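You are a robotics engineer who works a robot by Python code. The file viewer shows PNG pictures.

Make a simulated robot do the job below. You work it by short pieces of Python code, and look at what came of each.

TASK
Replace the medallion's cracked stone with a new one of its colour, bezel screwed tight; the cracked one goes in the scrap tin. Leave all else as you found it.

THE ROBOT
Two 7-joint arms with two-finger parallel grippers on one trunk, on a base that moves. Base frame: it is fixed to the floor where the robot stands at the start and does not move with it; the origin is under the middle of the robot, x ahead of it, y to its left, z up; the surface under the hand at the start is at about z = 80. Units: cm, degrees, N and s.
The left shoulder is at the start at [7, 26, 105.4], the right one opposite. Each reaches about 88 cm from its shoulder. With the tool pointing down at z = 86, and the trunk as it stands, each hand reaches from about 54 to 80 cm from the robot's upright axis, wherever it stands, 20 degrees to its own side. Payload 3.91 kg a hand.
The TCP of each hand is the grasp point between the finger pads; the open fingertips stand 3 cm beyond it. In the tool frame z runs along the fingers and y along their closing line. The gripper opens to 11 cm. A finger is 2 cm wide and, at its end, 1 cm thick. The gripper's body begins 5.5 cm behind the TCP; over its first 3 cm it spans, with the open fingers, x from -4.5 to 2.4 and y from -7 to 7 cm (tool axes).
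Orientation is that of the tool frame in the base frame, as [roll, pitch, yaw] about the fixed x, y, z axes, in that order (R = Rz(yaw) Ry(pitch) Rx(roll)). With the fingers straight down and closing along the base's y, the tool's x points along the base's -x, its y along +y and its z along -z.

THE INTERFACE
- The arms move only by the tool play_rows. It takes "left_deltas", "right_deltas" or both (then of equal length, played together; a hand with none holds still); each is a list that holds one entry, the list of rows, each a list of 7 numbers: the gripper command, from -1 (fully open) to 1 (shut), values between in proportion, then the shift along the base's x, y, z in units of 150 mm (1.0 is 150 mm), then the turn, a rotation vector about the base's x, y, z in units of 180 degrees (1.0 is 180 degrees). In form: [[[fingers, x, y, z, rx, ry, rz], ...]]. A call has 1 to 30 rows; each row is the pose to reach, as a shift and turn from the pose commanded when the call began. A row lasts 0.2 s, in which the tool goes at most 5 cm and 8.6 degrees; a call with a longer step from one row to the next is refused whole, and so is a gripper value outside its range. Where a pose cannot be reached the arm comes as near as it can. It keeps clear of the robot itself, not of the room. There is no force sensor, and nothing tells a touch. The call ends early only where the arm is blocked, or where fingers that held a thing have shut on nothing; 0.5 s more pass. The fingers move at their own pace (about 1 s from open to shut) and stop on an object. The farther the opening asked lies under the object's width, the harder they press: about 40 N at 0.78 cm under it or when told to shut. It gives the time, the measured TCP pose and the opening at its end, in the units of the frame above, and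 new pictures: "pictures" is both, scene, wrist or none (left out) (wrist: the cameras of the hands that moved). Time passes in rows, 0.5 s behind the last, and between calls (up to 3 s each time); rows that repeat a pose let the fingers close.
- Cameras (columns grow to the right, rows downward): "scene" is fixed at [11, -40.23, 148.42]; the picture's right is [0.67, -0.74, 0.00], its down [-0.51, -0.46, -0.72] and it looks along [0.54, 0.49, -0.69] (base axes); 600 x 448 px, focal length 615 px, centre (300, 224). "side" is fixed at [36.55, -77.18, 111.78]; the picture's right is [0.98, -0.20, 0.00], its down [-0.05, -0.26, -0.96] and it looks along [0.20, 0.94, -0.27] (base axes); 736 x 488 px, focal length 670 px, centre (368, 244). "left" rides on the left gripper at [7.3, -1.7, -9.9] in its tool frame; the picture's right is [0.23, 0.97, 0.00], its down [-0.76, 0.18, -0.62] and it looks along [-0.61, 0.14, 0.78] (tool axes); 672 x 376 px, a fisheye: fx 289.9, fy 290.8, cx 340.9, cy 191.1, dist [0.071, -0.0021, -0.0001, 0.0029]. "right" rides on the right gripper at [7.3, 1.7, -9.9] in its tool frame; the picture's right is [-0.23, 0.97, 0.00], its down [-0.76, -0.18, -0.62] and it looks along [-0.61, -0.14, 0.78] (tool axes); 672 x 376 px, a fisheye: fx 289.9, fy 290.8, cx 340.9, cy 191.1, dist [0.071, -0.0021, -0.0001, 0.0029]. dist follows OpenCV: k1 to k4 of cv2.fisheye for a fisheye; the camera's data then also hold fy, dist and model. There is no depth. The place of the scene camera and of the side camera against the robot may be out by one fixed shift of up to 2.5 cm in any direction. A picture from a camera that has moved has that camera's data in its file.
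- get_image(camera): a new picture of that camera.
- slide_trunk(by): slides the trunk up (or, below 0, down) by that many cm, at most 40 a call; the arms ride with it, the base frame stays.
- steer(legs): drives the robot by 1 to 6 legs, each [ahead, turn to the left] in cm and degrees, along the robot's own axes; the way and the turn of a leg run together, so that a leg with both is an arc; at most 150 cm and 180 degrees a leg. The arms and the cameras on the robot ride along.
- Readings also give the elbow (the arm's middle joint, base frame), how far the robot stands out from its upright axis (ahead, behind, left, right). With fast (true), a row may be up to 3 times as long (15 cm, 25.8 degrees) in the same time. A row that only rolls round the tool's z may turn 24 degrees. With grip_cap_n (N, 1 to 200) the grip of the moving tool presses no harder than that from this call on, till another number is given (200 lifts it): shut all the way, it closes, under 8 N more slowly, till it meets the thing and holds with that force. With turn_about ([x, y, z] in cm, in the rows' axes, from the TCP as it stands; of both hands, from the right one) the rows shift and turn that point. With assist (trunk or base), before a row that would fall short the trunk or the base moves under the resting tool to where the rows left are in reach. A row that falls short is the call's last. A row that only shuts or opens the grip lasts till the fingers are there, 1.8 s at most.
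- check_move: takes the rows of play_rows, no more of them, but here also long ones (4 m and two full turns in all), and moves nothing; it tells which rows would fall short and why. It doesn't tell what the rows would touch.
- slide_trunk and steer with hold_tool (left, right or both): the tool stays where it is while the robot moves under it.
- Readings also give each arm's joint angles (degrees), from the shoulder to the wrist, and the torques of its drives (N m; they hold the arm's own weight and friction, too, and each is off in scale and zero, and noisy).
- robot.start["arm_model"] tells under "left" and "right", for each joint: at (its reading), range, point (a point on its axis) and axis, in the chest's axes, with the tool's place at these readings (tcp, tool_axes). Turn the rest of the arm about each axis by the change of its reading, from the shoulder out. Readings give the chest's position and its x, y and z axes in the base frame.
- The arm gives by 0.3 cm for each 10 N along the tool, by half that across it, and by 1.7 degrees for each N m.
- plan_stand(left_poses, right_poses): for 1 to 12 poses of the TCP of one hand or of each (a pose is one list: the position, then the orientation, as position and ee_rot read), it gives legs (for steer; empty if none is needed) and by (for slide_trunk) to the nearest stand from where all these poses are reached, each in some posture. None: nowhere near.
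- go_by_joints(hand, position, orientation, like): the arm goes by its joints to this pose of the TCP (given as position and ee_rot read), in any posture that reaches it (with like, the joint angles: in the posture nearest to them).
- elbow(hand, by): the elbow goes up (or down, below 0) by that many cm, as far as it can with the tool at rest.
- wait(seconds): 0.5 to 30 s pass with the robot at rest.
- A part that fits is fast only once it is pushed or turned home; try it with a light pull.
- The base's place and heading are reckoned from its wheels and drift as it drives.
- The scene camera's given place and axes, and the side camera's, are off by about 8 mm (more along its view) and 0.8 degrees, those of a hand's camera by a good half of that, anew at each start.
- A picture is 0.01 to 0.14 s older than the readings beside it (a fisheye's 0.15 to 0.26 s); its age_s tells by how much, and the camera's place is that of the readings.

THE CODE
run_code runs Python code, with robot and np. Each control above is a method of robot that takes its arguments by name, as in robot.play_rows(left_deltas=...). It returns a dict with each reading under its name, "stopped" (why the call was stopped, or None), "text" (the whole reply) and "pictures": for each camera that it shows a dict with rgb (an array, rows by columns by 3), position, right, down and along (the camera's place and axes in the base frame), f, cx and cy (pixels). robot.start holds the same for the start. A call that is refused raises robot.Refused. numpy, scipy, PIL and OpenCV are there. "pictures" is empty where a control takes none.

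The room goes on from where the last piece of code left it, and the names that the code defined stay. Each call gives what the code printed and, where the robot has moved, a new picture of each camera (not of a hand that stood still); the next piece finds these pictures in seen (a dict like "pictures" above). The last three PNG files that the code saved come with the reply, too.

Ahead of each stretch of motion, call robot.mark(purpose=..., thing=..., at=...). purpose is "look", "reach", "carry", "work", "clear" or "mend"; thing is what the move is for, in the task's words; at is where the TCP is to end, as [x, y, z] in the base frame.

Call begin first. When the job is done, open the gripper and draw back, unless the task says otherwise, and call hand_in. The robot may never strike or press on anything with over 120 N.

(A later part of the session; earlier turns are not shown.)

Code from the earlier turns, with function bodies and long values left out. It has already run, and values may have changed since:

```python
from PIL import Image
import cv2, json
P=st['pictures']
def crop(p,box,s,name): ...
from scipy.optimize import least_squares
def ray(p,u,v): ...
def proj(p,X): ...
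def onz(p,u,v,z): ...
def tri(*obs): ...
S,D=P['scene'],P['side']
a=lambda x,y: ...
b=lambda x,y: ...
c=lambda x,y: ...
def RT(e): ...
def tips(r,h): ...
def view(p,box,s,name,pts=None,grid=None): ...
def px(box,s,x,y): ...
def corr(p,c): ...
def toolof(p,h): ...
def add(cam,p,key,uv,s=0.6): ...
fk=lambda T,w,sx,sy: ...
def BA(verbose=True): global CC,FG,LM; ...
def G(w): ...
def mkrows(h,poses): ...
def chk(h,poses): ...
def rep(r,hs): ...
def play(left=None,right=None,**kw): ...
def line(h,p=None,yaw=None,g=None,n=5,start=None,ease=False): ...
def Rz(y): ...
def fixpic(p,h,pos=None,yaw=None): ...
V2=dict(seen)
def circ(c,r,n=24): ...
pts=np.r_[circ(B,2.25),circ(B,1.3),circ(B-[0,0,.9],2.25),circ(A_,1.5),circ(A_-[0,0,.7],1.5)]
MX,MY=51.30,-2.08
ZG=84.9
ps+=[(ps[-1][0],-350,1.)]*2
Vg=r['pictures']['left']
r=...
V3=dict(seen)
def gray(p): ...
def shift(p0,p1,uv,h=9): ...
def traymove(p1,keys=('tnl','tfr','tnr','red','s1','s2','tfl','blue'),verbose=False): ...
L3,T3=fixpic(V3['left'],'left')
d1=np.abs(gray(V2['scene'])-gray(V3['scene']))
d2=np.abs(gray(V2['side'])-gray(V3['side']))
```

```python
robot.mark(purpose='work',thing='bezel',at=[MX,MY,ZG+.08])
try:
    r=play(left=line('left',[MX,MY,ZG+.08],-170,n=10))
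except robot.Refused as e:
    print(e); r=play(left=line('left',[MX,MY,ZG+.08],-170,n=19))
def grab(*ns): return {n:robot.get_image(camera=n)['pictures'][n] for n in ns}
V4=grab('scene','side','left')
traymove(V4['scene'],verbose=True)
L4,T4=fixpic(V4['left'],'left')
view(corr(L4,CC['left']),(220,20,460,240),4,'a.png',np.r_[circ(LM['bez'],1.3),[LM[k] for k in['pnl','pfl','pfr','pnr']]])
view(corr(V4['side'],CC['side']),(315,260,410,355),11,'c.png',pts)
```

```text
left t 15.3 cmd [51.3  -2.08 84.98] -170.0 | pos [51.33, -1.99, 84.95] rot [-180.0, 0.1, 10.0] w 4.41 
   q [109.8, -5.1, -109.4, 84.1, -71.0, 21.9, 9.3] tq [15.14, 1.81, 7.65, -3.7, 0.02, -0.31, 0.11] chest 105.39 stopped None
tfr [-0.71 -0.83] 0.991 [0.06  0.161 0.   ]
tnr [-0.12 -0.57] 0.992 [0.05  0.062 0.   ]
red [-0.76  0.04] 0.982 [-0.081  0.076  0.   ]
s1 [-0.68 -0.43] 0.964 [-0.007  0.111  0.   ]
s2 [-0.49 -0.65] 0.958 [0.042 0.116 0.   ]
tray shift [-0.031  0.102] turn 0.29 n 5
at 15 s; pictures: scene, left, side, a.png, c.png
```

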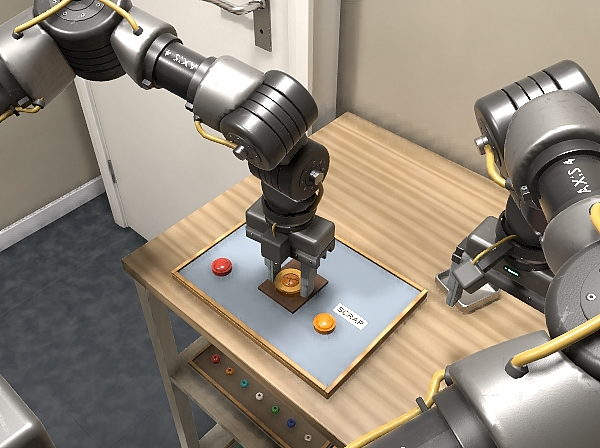

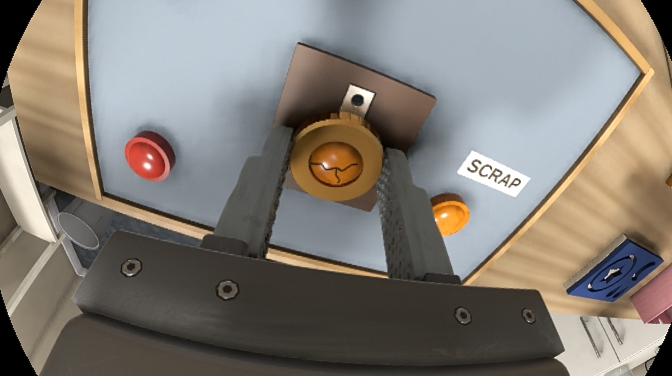

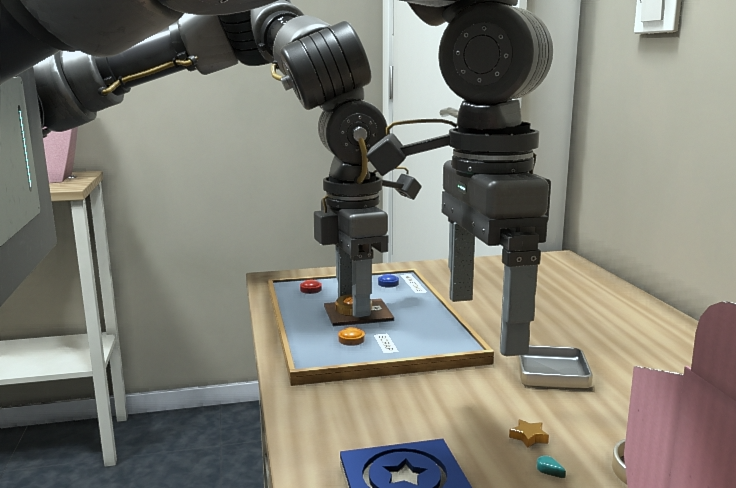

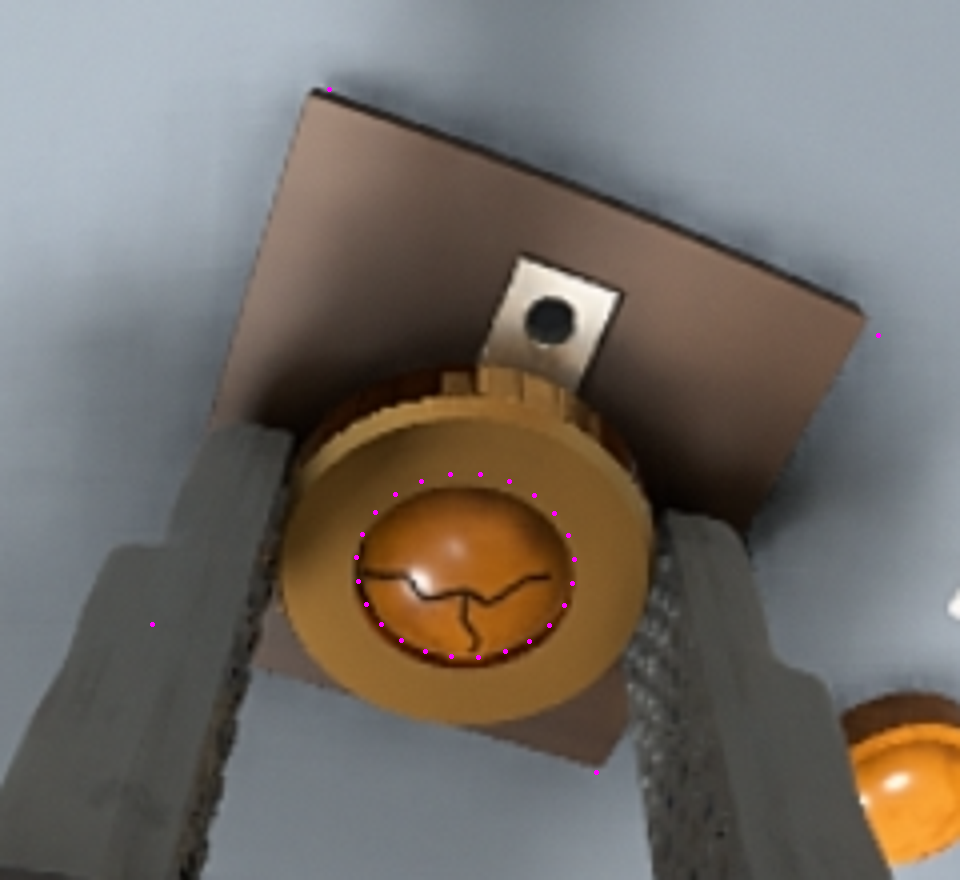

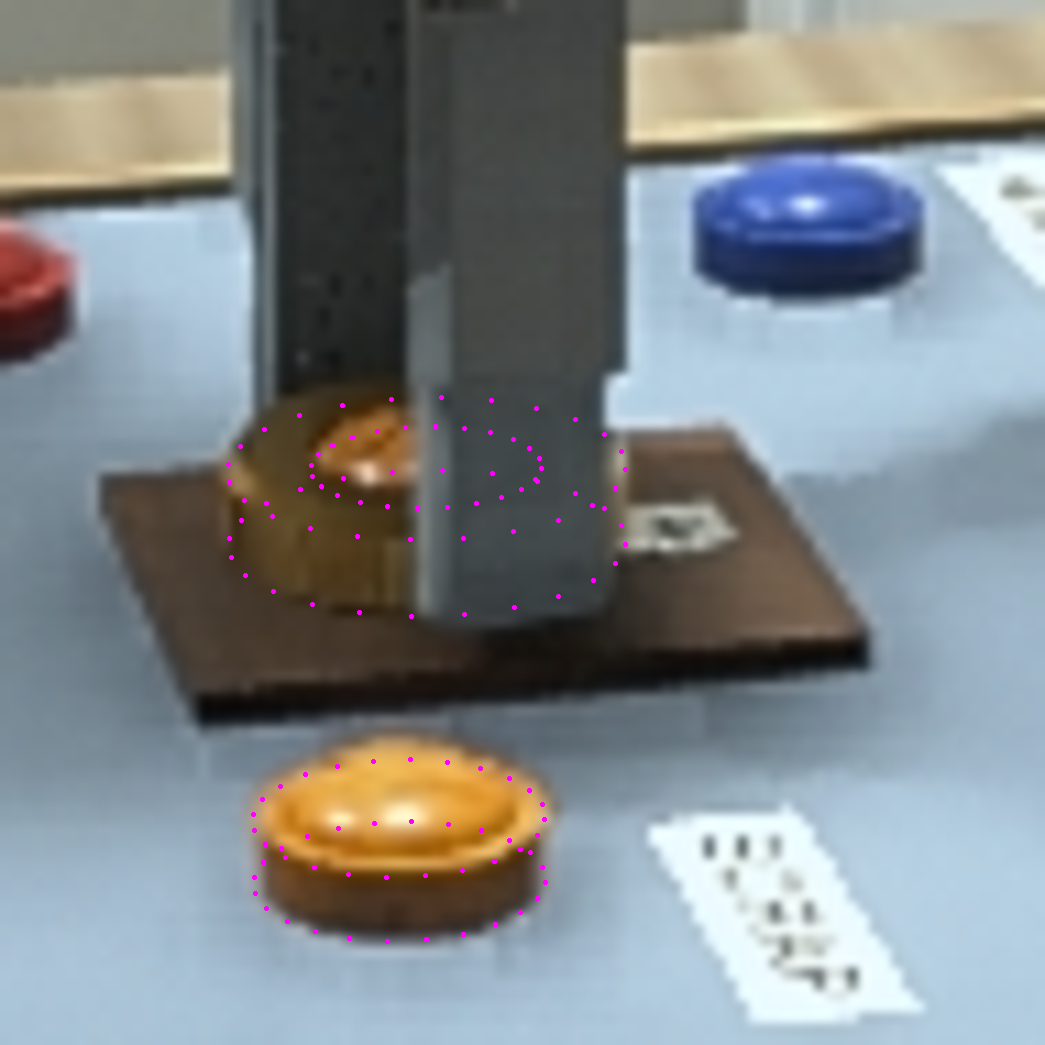

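```python
def pnp(p,obs,h='left',pri=(.3,1.0)):
    pc=corr(p,CC[h])
    def f(x):
        q=corr(pc,x);return np.r_[np.concatenate([(proj(q,X)[0]-uv)/.4 for X,uv in obs]),x[:3]/pri[0],x[3:]/pri[1]]
    s=least_squares(f,np.zeros(6));return corr(pc,s.x),s
bx=(220,20)
L4c=corr(L4,CC['left'])
for k,uv in[('pfl',px(bx,4,311,97)),('pfr',px(bx,4,867,318)),('pnr',px(bx,4,601,768)),('tab',px(bx,4,550,321))]:
    print(k,onz(L4c,*uv,LM[k][2]).round(2),LM[k].round(2))
view(L4c,(420,50,672,250),4.5,'a.png',np.array([LM[k] for k in['s1','s2','s3','s4','tfr','pfr','amber']]))
ims=[view(v['side'],(320,285,400,330),10,None) for v in (P,V2,V3,V4)]
W=Image.new('RGB',(1600,900))
for i,im in enumerate(ims): W.paste(im,((i%2)*800,(i//2)*450))
W.save('b.png')
ims=[view(v,(285,105,390,210),5,None) for v in (Vg,L3,L4)]
W=Image.new('RGB',(1575,525))
for i,im in enumerate(ims): W.paste(im,(i*525,0))
W.save('c.png')
```

```text
pfl [55.53  1.46 81.58] [55.68  1.31 81.58]
pfr [55.79 -5.27 81.65] [55.67 -5.51 81.65]
pnr [48.21 -5.53 81.61] [48.1  -5.5  81.61]
tab [54.17 -1.92 81.6 ] [54.2  -2.13 81.6 ]
at 15 s; pictures: a.png, b.png, c.png
```

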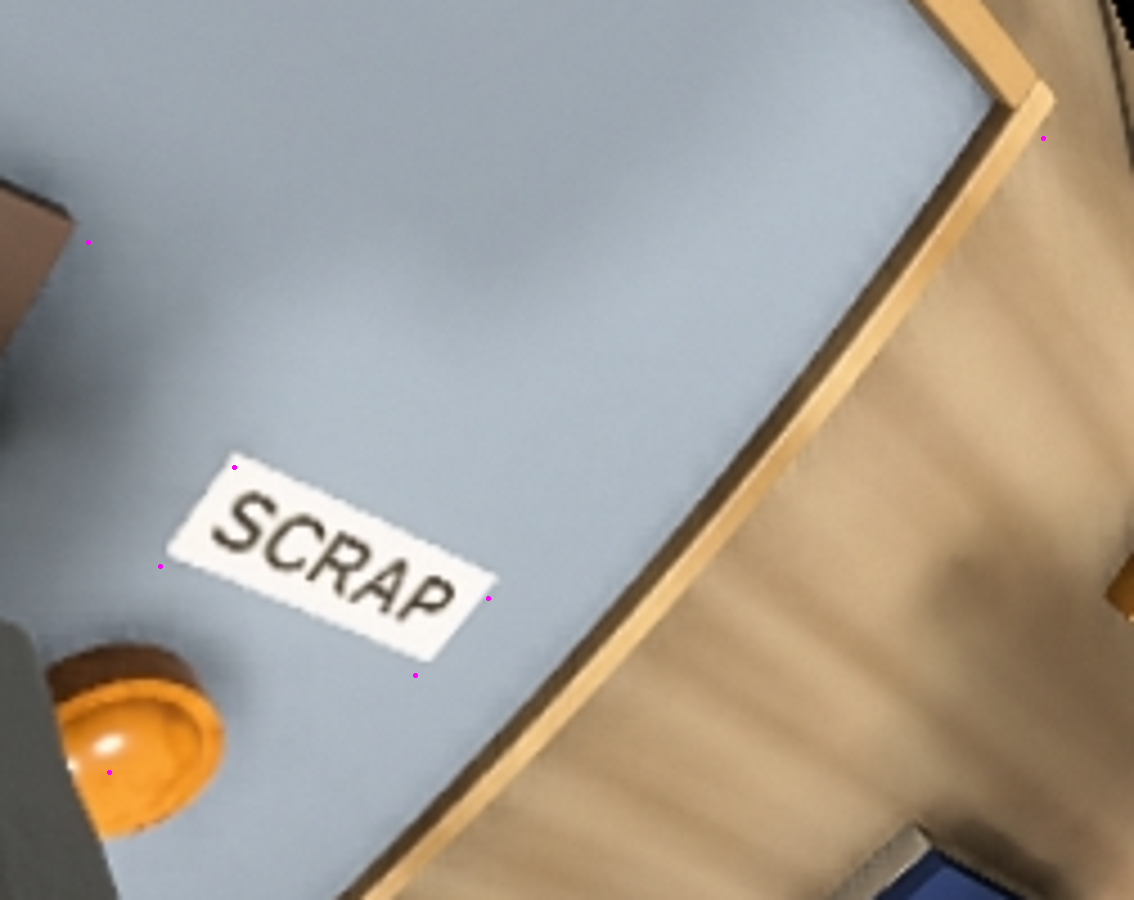

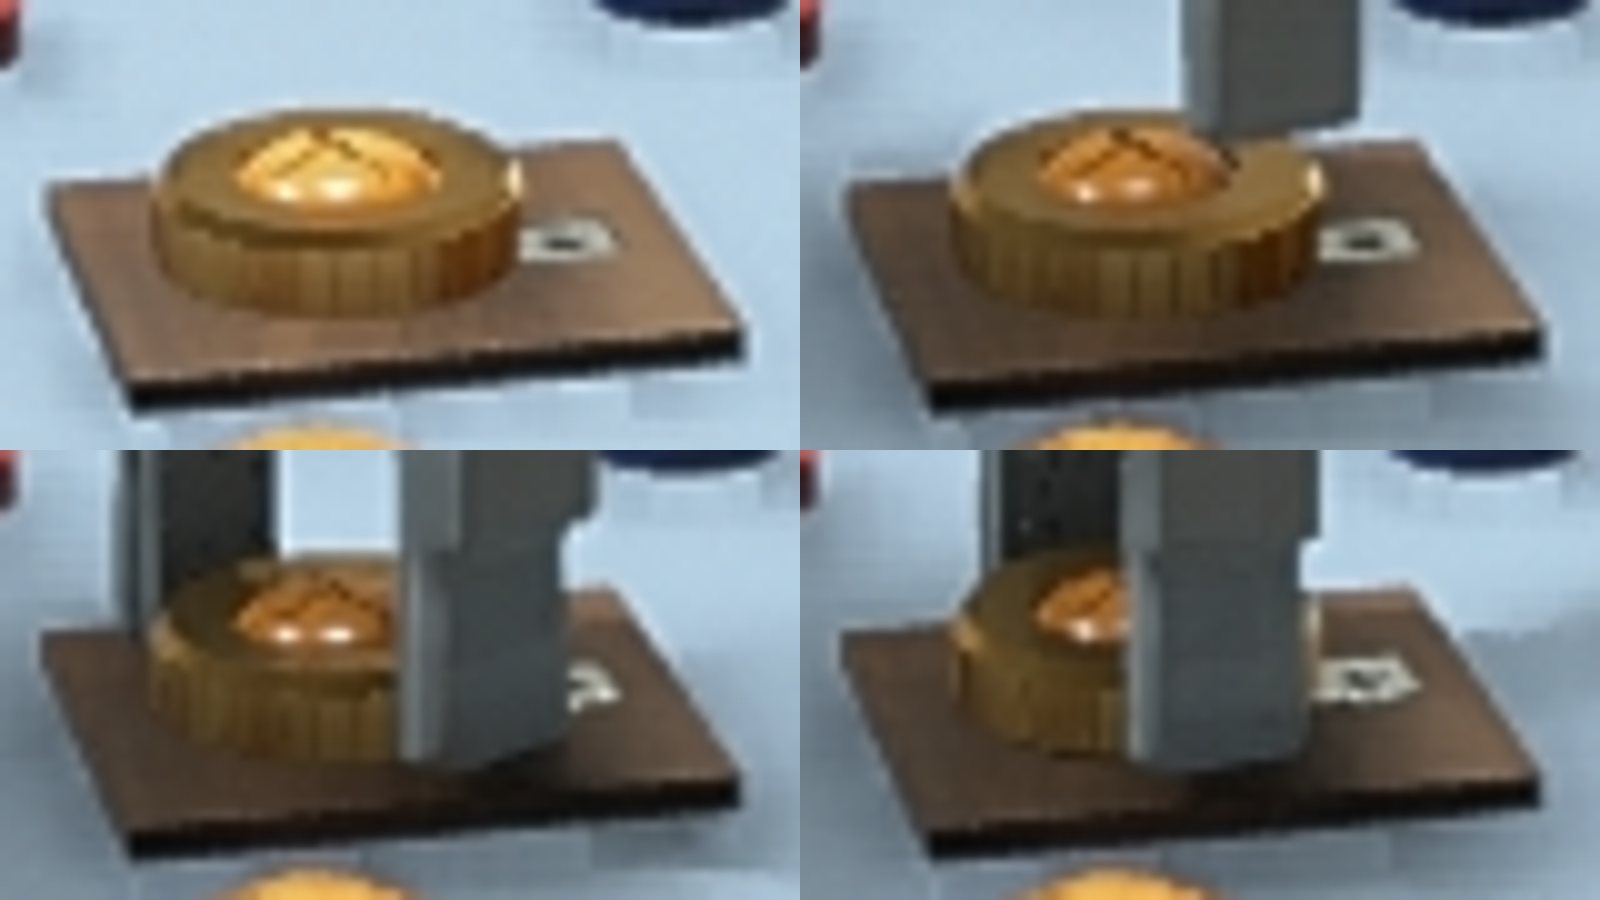

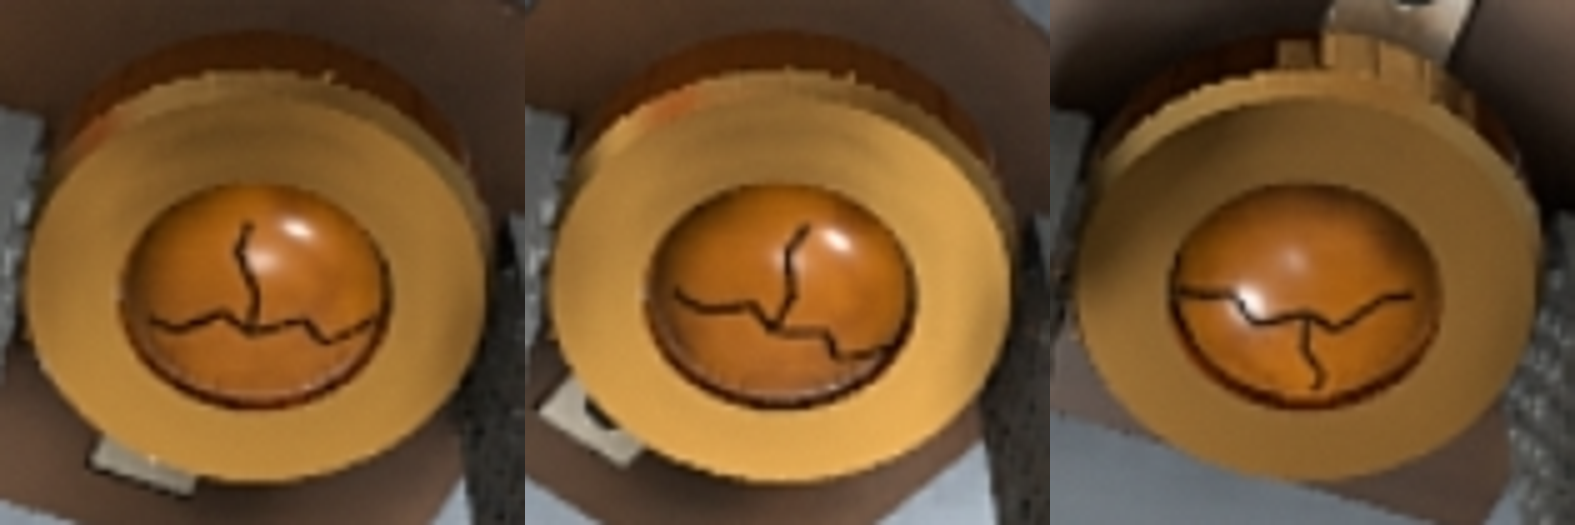

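```python
V4=dict(seen);L4,T4=fixpic(V4['left'],'left')
r=play(left=line('left',None,-10,n=9))
```

```text
left t 17.5 cmd [51.3  -2.08 84.98] -10.0 | pos [51.3, -2.0, 84.9] rot [179.7, -0.1, 170.0] w 4.41 
   q [109.3, -5.1, -108.5, 83.8, -72.2, 21.3, 169.1] tq [15.09, 1.25, 8.85, -2.71, 0.48, 0.39, 0.1] chest 105.32 stopped None
at 18 s; pictures: scene, left, side
```

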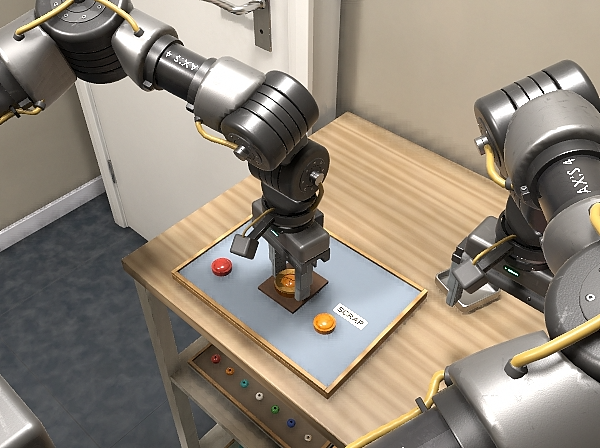

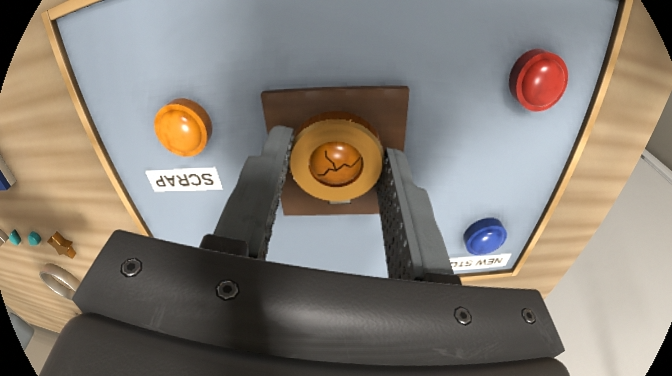

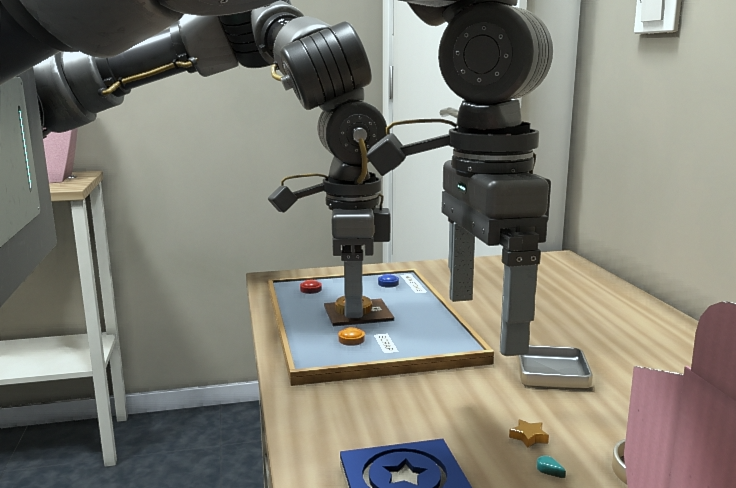

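```python
V5=dict(seen);L5,T5=fixpic(V5['left'],'left')
traymove(V5['scene'])
def sheet(ps,box,s,name,cols=2):
    ims=[view(v,box,s,None) for v in ps];w,h=ims[0].size
    W=Image.new('RGB',(w*cols,h*((len(ims)+cols-1)//cols)))
    for i,im in enumerate(ims): W.paste(im,((i%cols)*w,(i//cols)*h))
    W.save(name)
sheet([v['side'] for v in(V2,V3,V4,V5)],(320,285,400,330),9,'b.png')
sheet([Vg,L3,L4,L5],(260,40,440,235),3.5,'c.png')
sheet([Vg,L5],(285,105,390,210),7,'a.png')
```

```text
tray shift [-0.026  0.1  ] turn 0.28 n 5
at 18 s; pictures: b.png, c.png, a.png
```

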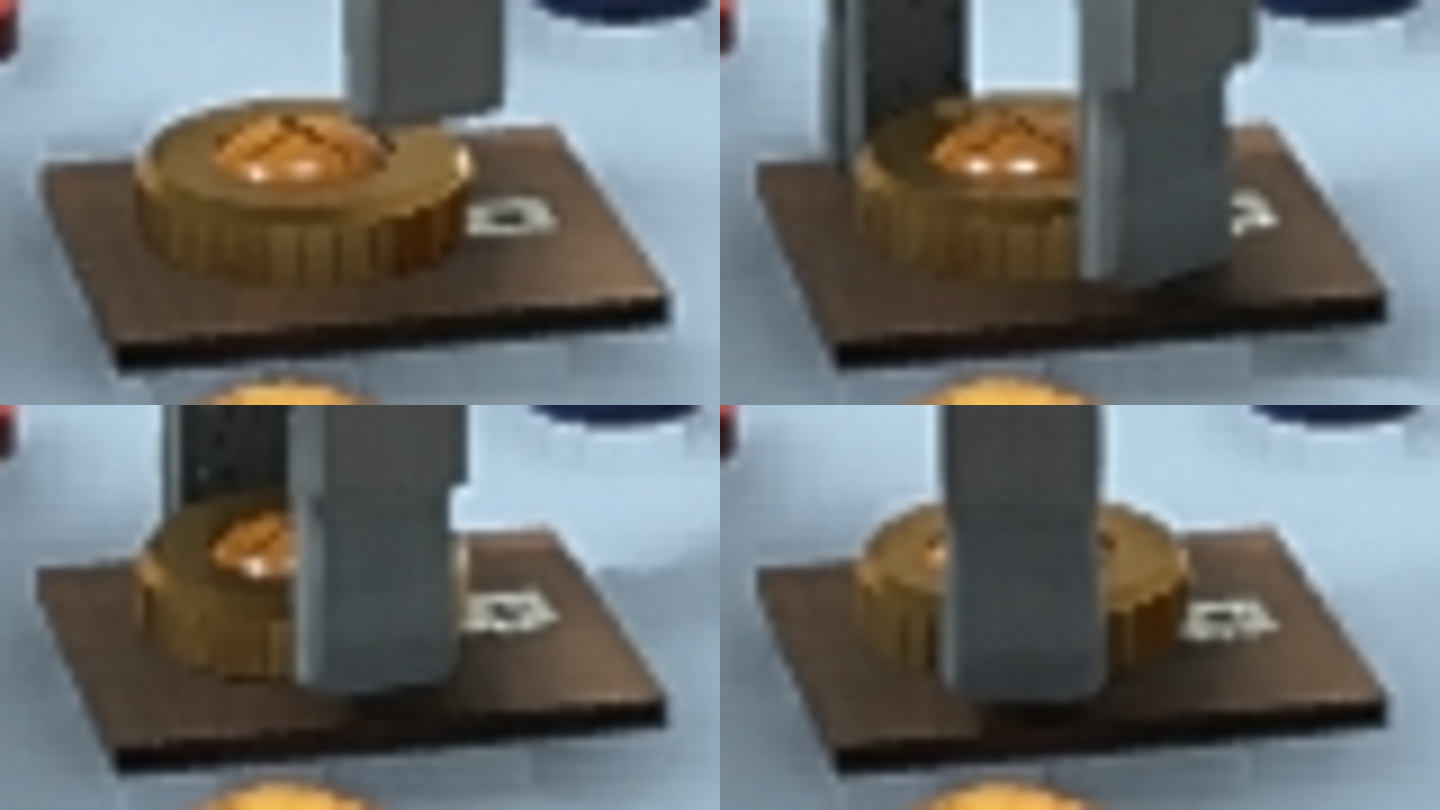

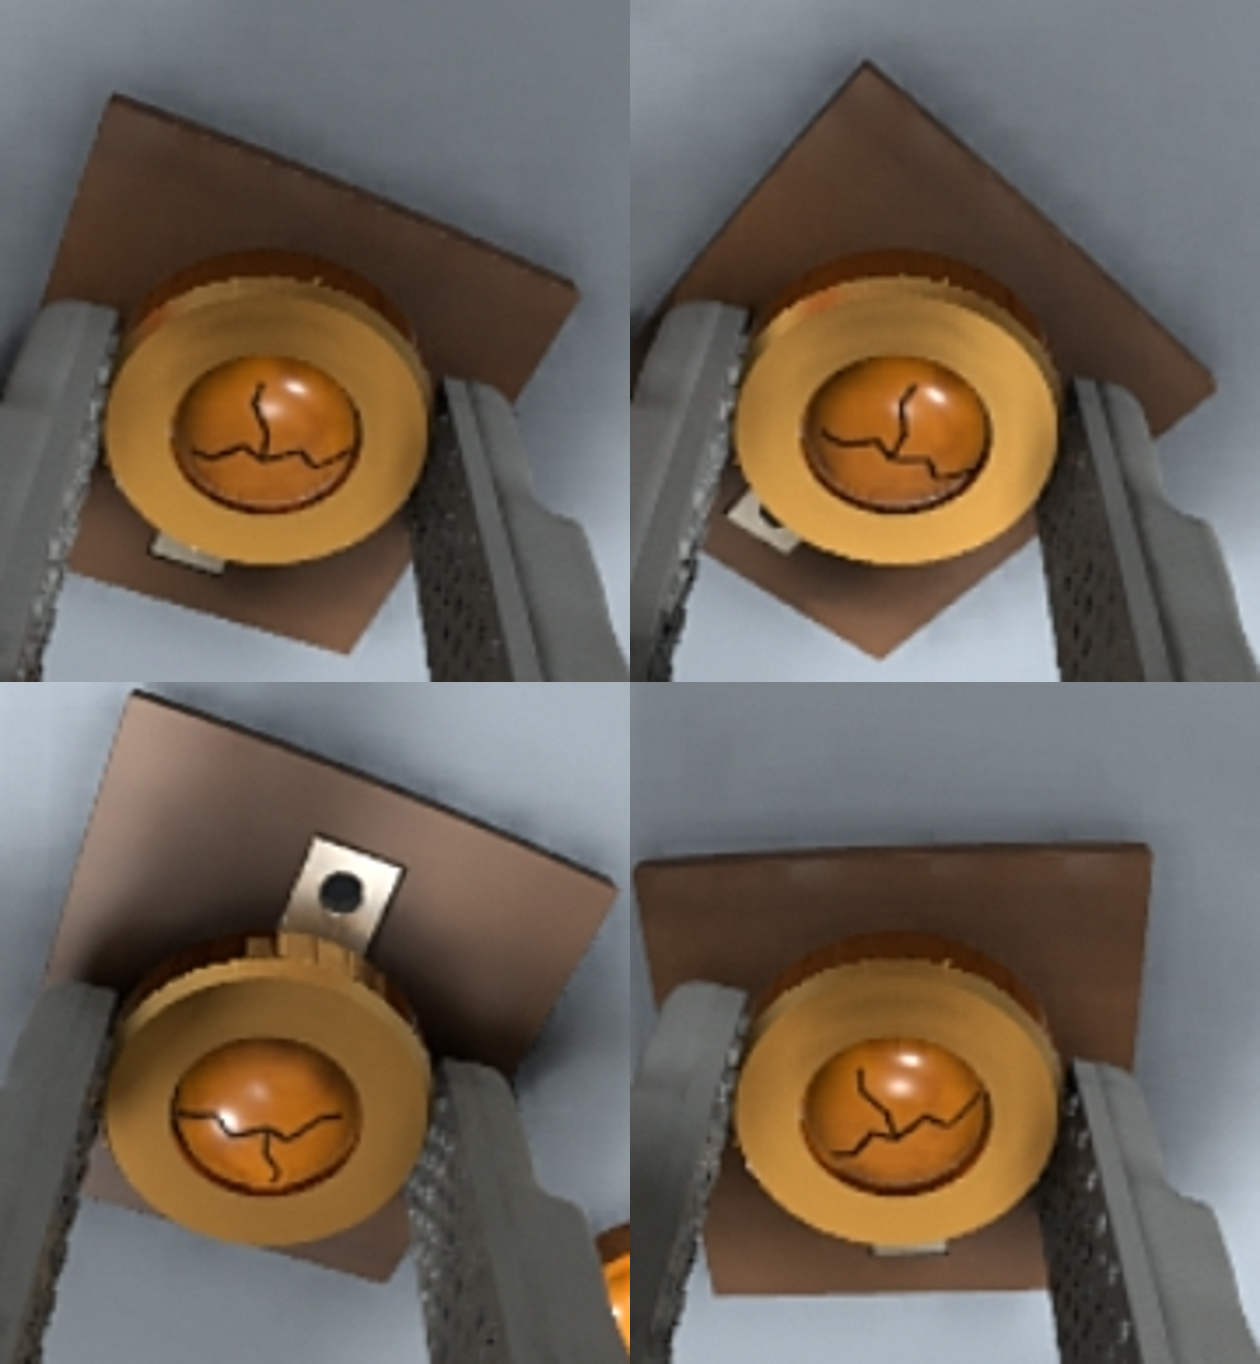

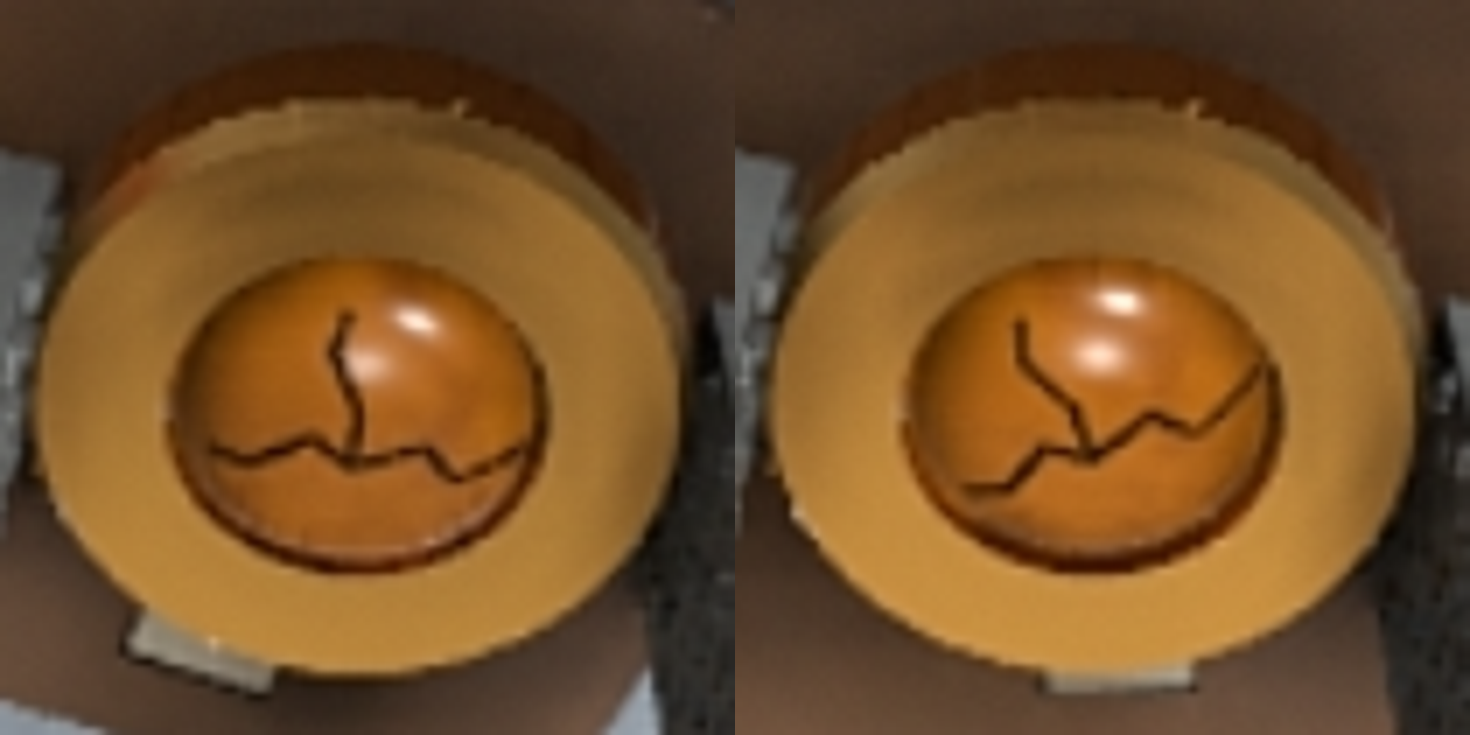

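```python
robot.mark(purpose='work',thing='bezel',at=[MX,MY,85.2])
r=play(left=line('left',[MX,MY,85.2],n=2))
```

```text
left t 18.2 cmd [51.3  -2.08 85.2 ] -10.0 | pos [51.23, -2.07, 85.19] rot [179.8, -0.2, 169.8] w 4.41 
   q [109.5, -5.1, -108.4, 83.7, -72.2, 21.5, 168.8] tq [16.45, 2.13, 8.12, -3.2, 0.08, 0.18, 0.06] chest 105.32 stopped None
at 18 s; pictures: scene, side
```

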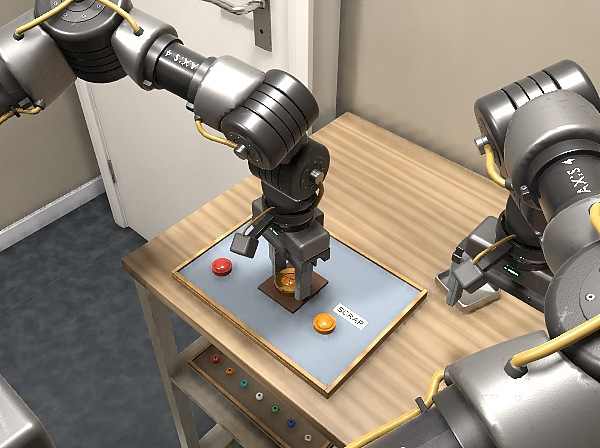

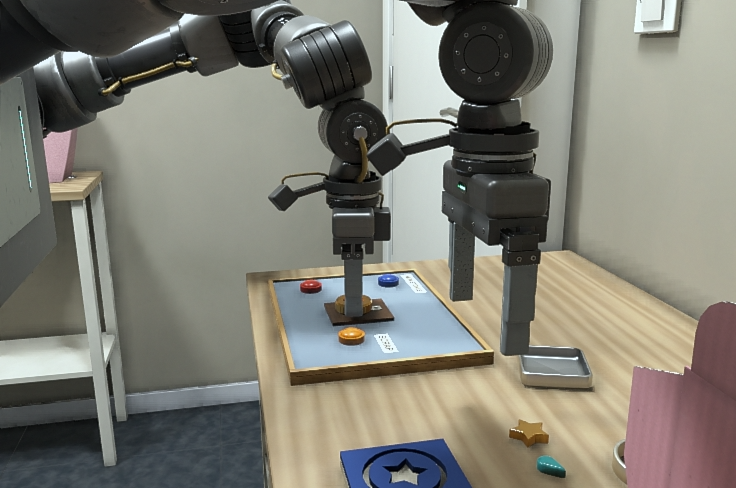

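```python
V6=dict(seen);L6,T6=fixpic(V6['left'],'left')
traymove(V6['scene'])
sheet([v['side'] for v in(V5,V6)],(320,285,400,330),9,'b.png')
sheet([L5,L6],(285,105,390,210),7,'a.png')
```

```text
tray shift [-0.024  0.1  ] turn 0.28 n 5
at 18 s; pictures: b.png, a.png
```

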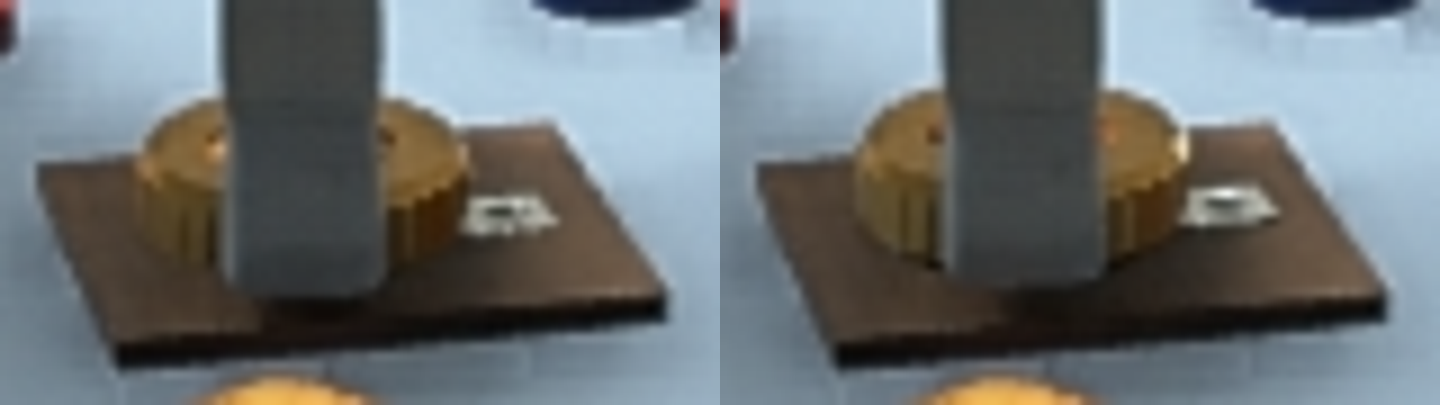

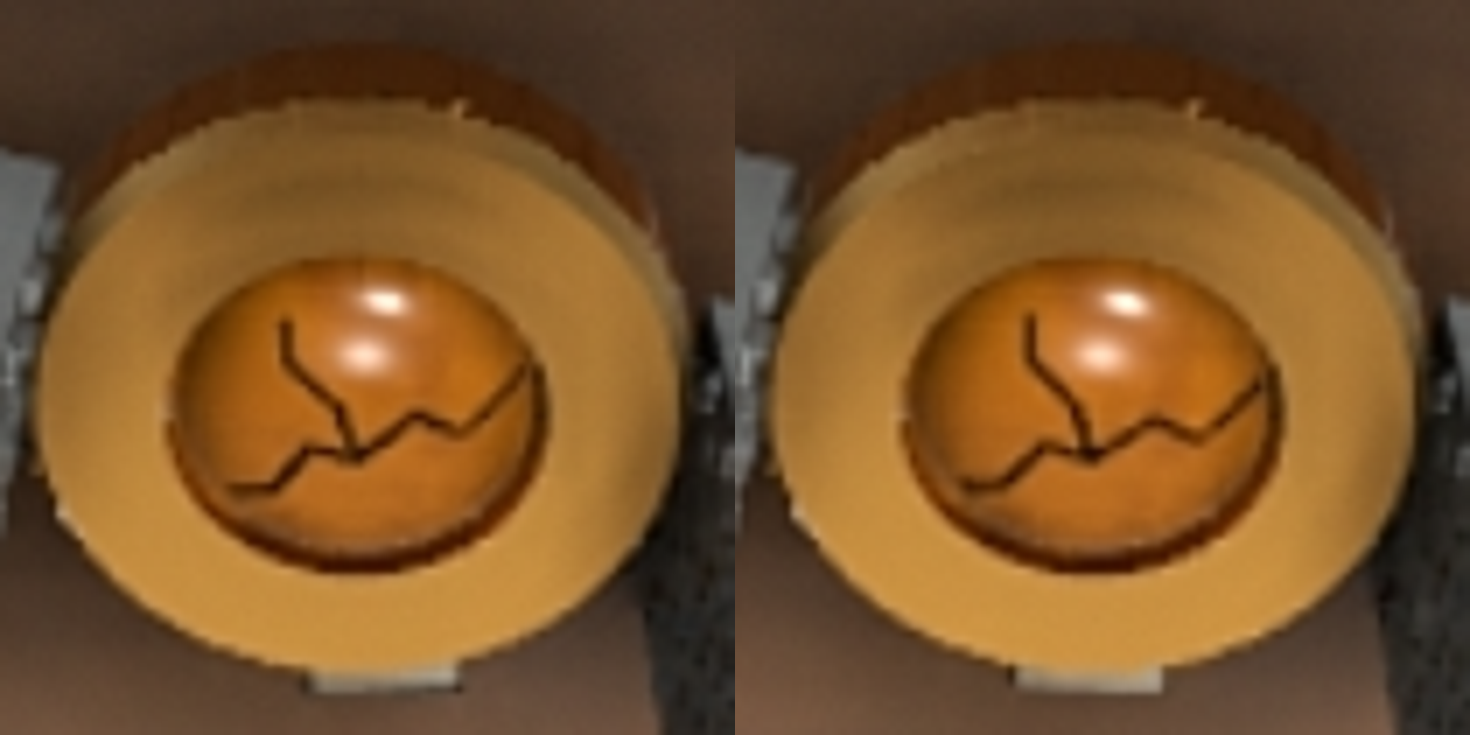

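```python
N=grab('left','side','scene')
for nm,uv in[('pnr',(262,93)),('pnl',(408,88)),('pfr',(284,214)),('s',(220,190)),('red',(538,80)),('crack',(335,168))]:
    print(nm,shift(L5,L6,uv,6),shift(L6,N['left'],uv,6))
sheet([L5,L6,N['left']],(300,185,385,222),13,'a.png',cols=1)
sheet([S,V4['scene'],V5['scene'],N['scene']],(255,255,335,320),8,'b.png')
sheet([D,V4['side'],V5['side'],N['side']],(350,295,395,322),16,'c.png')
```

```text
pnr (array([ 4.5518494, -5.241003 ], dtype=float32), 0.9907664918440854) (array([0.02965736, 0.36783504], dtype=float32), 0.9991683876465886)
pnl (array([3.5680122, 3.9320364], dtype=float32), 0.984484911660526) (array([-0.0075922 , -0.04006577], dtype=float32), 0.9996514681149566)
pfr (array([-1.7283573, -3.3879051], dtype=float32), 0.8082580147558469) (array([0.48506355, 0.03982067], dtype=float32), 0.9993098353552943)
s (array([-3.9791436, -7.389988 ], dtype=float32), 0.996148862644843) (array([-0.3498993 , -0.12830782], dtype=float32), 0.9929845022455449)
red (array([6.212653 , 2.8837433], dtype=float32), 0.9162249758377196) (array([-0.05791283, -0.0512352 ], dtype=float32), 0.9986479075449133)
crack (array([ 0.27607346, -0.0618782 ], dtype=float32), 0.9850176570858299) (array([-0.0518589 ,  0.02485752], dtype=float32), 0.9952547058085802)
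at 18 s; pictures: a.png, b.png, c.png
```

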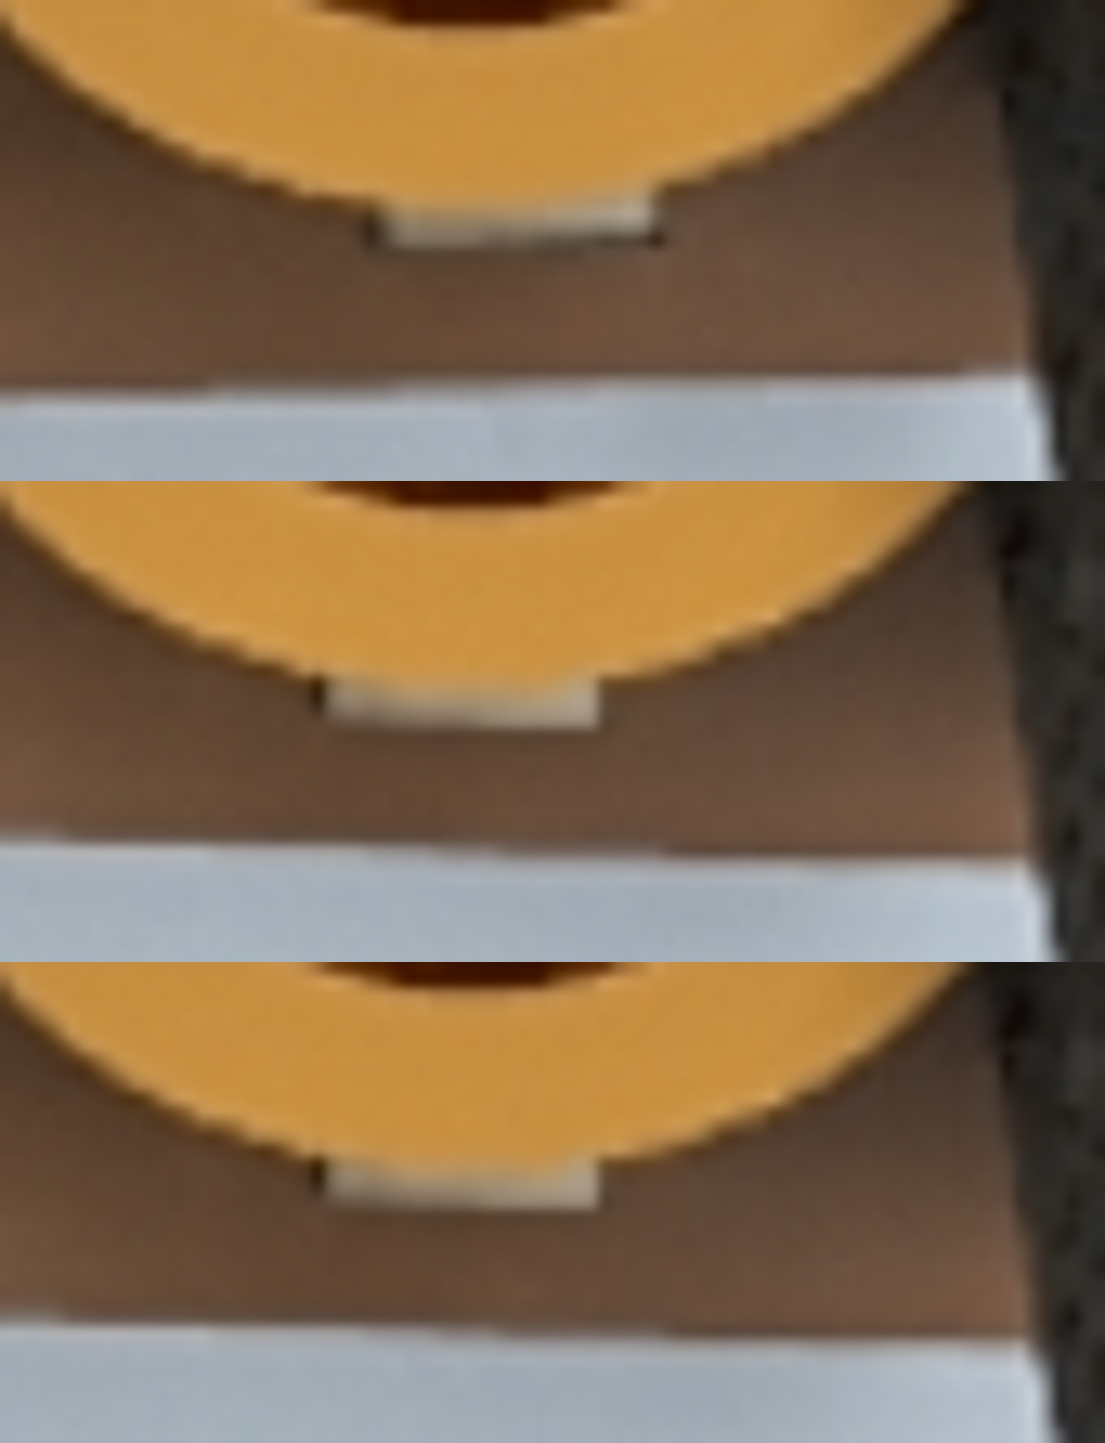

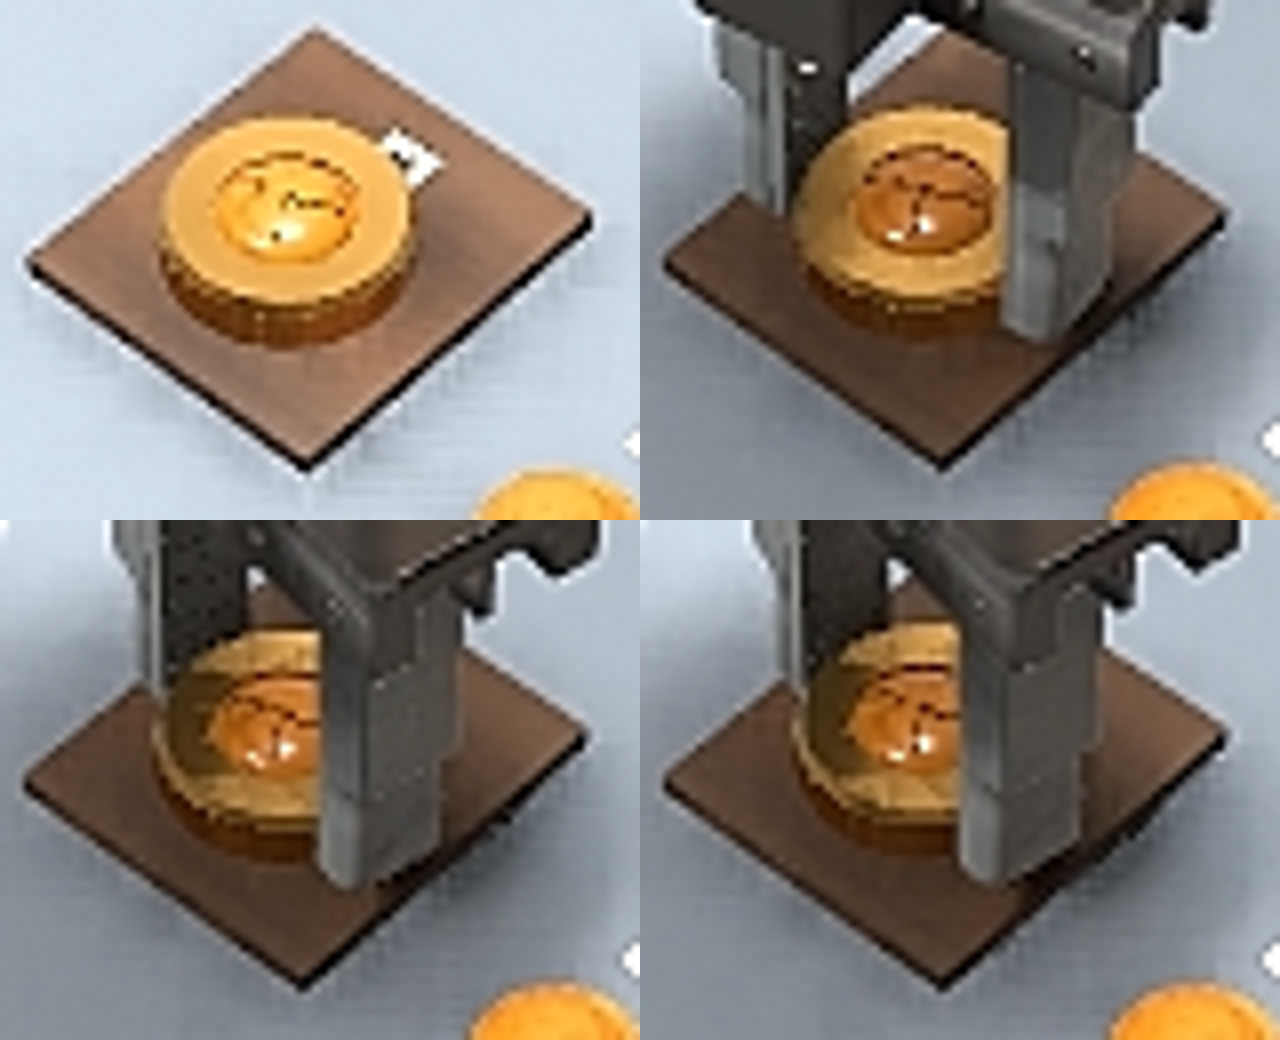

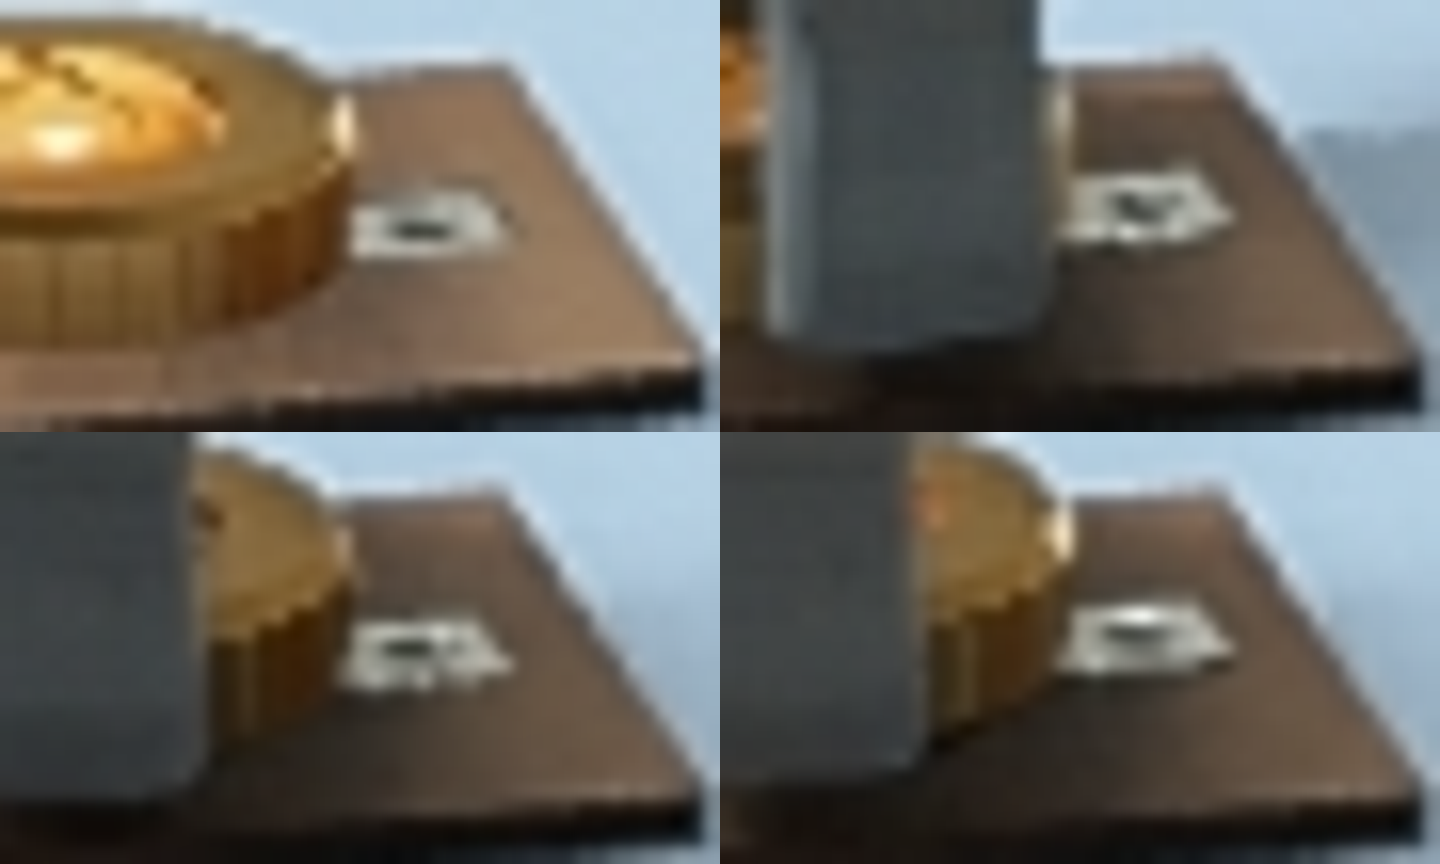

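```python
robot.mark(purpose='work',thing='bezel',at=[MX,MY,84.98])
Z=84.98;pM=np.array([MX,MY,Z])
ps=line('left',pM,n=2)+[(pM,-10,G(5.6))]
ps+=line('left',None,-345,n=15,start=ps[-1])
ps+=[(pM,-345,G(5.6)),(pM,-345,1.)]
r=play(left=ps)
turned=340
r=play(left=line('left',[MX,MY,Z+.13],-235,n=6))
def fresh(*ns,k=3):
    for i in range(k): rr=robot.get_image(camera=ns[0])
    out=grab(*ns);print('t',rr['time_s']);return out
V7=fresh('left','side','scene');traymove(V7['scene'])
sheet([Vg,L4,L6,V7['left']],(285,105,390,210),6,'a.png')
sheet([D,V4['side'],V5['side'],V7['side']],(320,285,400,330),9,'b.png')
```

```text
left t 23.4 cmd [51.3  -2.08 84.98] -345.0 | pos [51.31, -2.06, 85.02] rot [180.0, 0.1, -165.3] w 4.41 
   q [122.4, -10.8, -130.9, 89.4, -42.6, 32.0, -153.0] tq [14.29, 3.49, 5.22, -3.94, 0.0, 0.07, 0.09] chest 105.41 stopped None
left t 25.1 cmd [51.3  -2.08 85.11] -235.0 | pos [51.36, -2.06, 85.06] rot [179.8, 0.2, -54.7] w 4.41 
   q [111.9, -5.7, -112.7, 84.9, -67.0, 24.1, -53.7] tq [14.79, 2.24, 7.7, -3.71, 0.13, -0.08, 0.11] chest 105.41 stopped None
Traceback (most recent call last):
  File "code22", line 13, in <module>
    V7=fresh('left','side','scene');traymove(V7['scene'])
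  File "code22", line 12, in fresh
    out=grab(*ns);print('t',rr['time_s']);return out
                            ~~^^^^^^^^^^
KeyError: 'time_s'
at 25 s; pictures: scene, left, side
```

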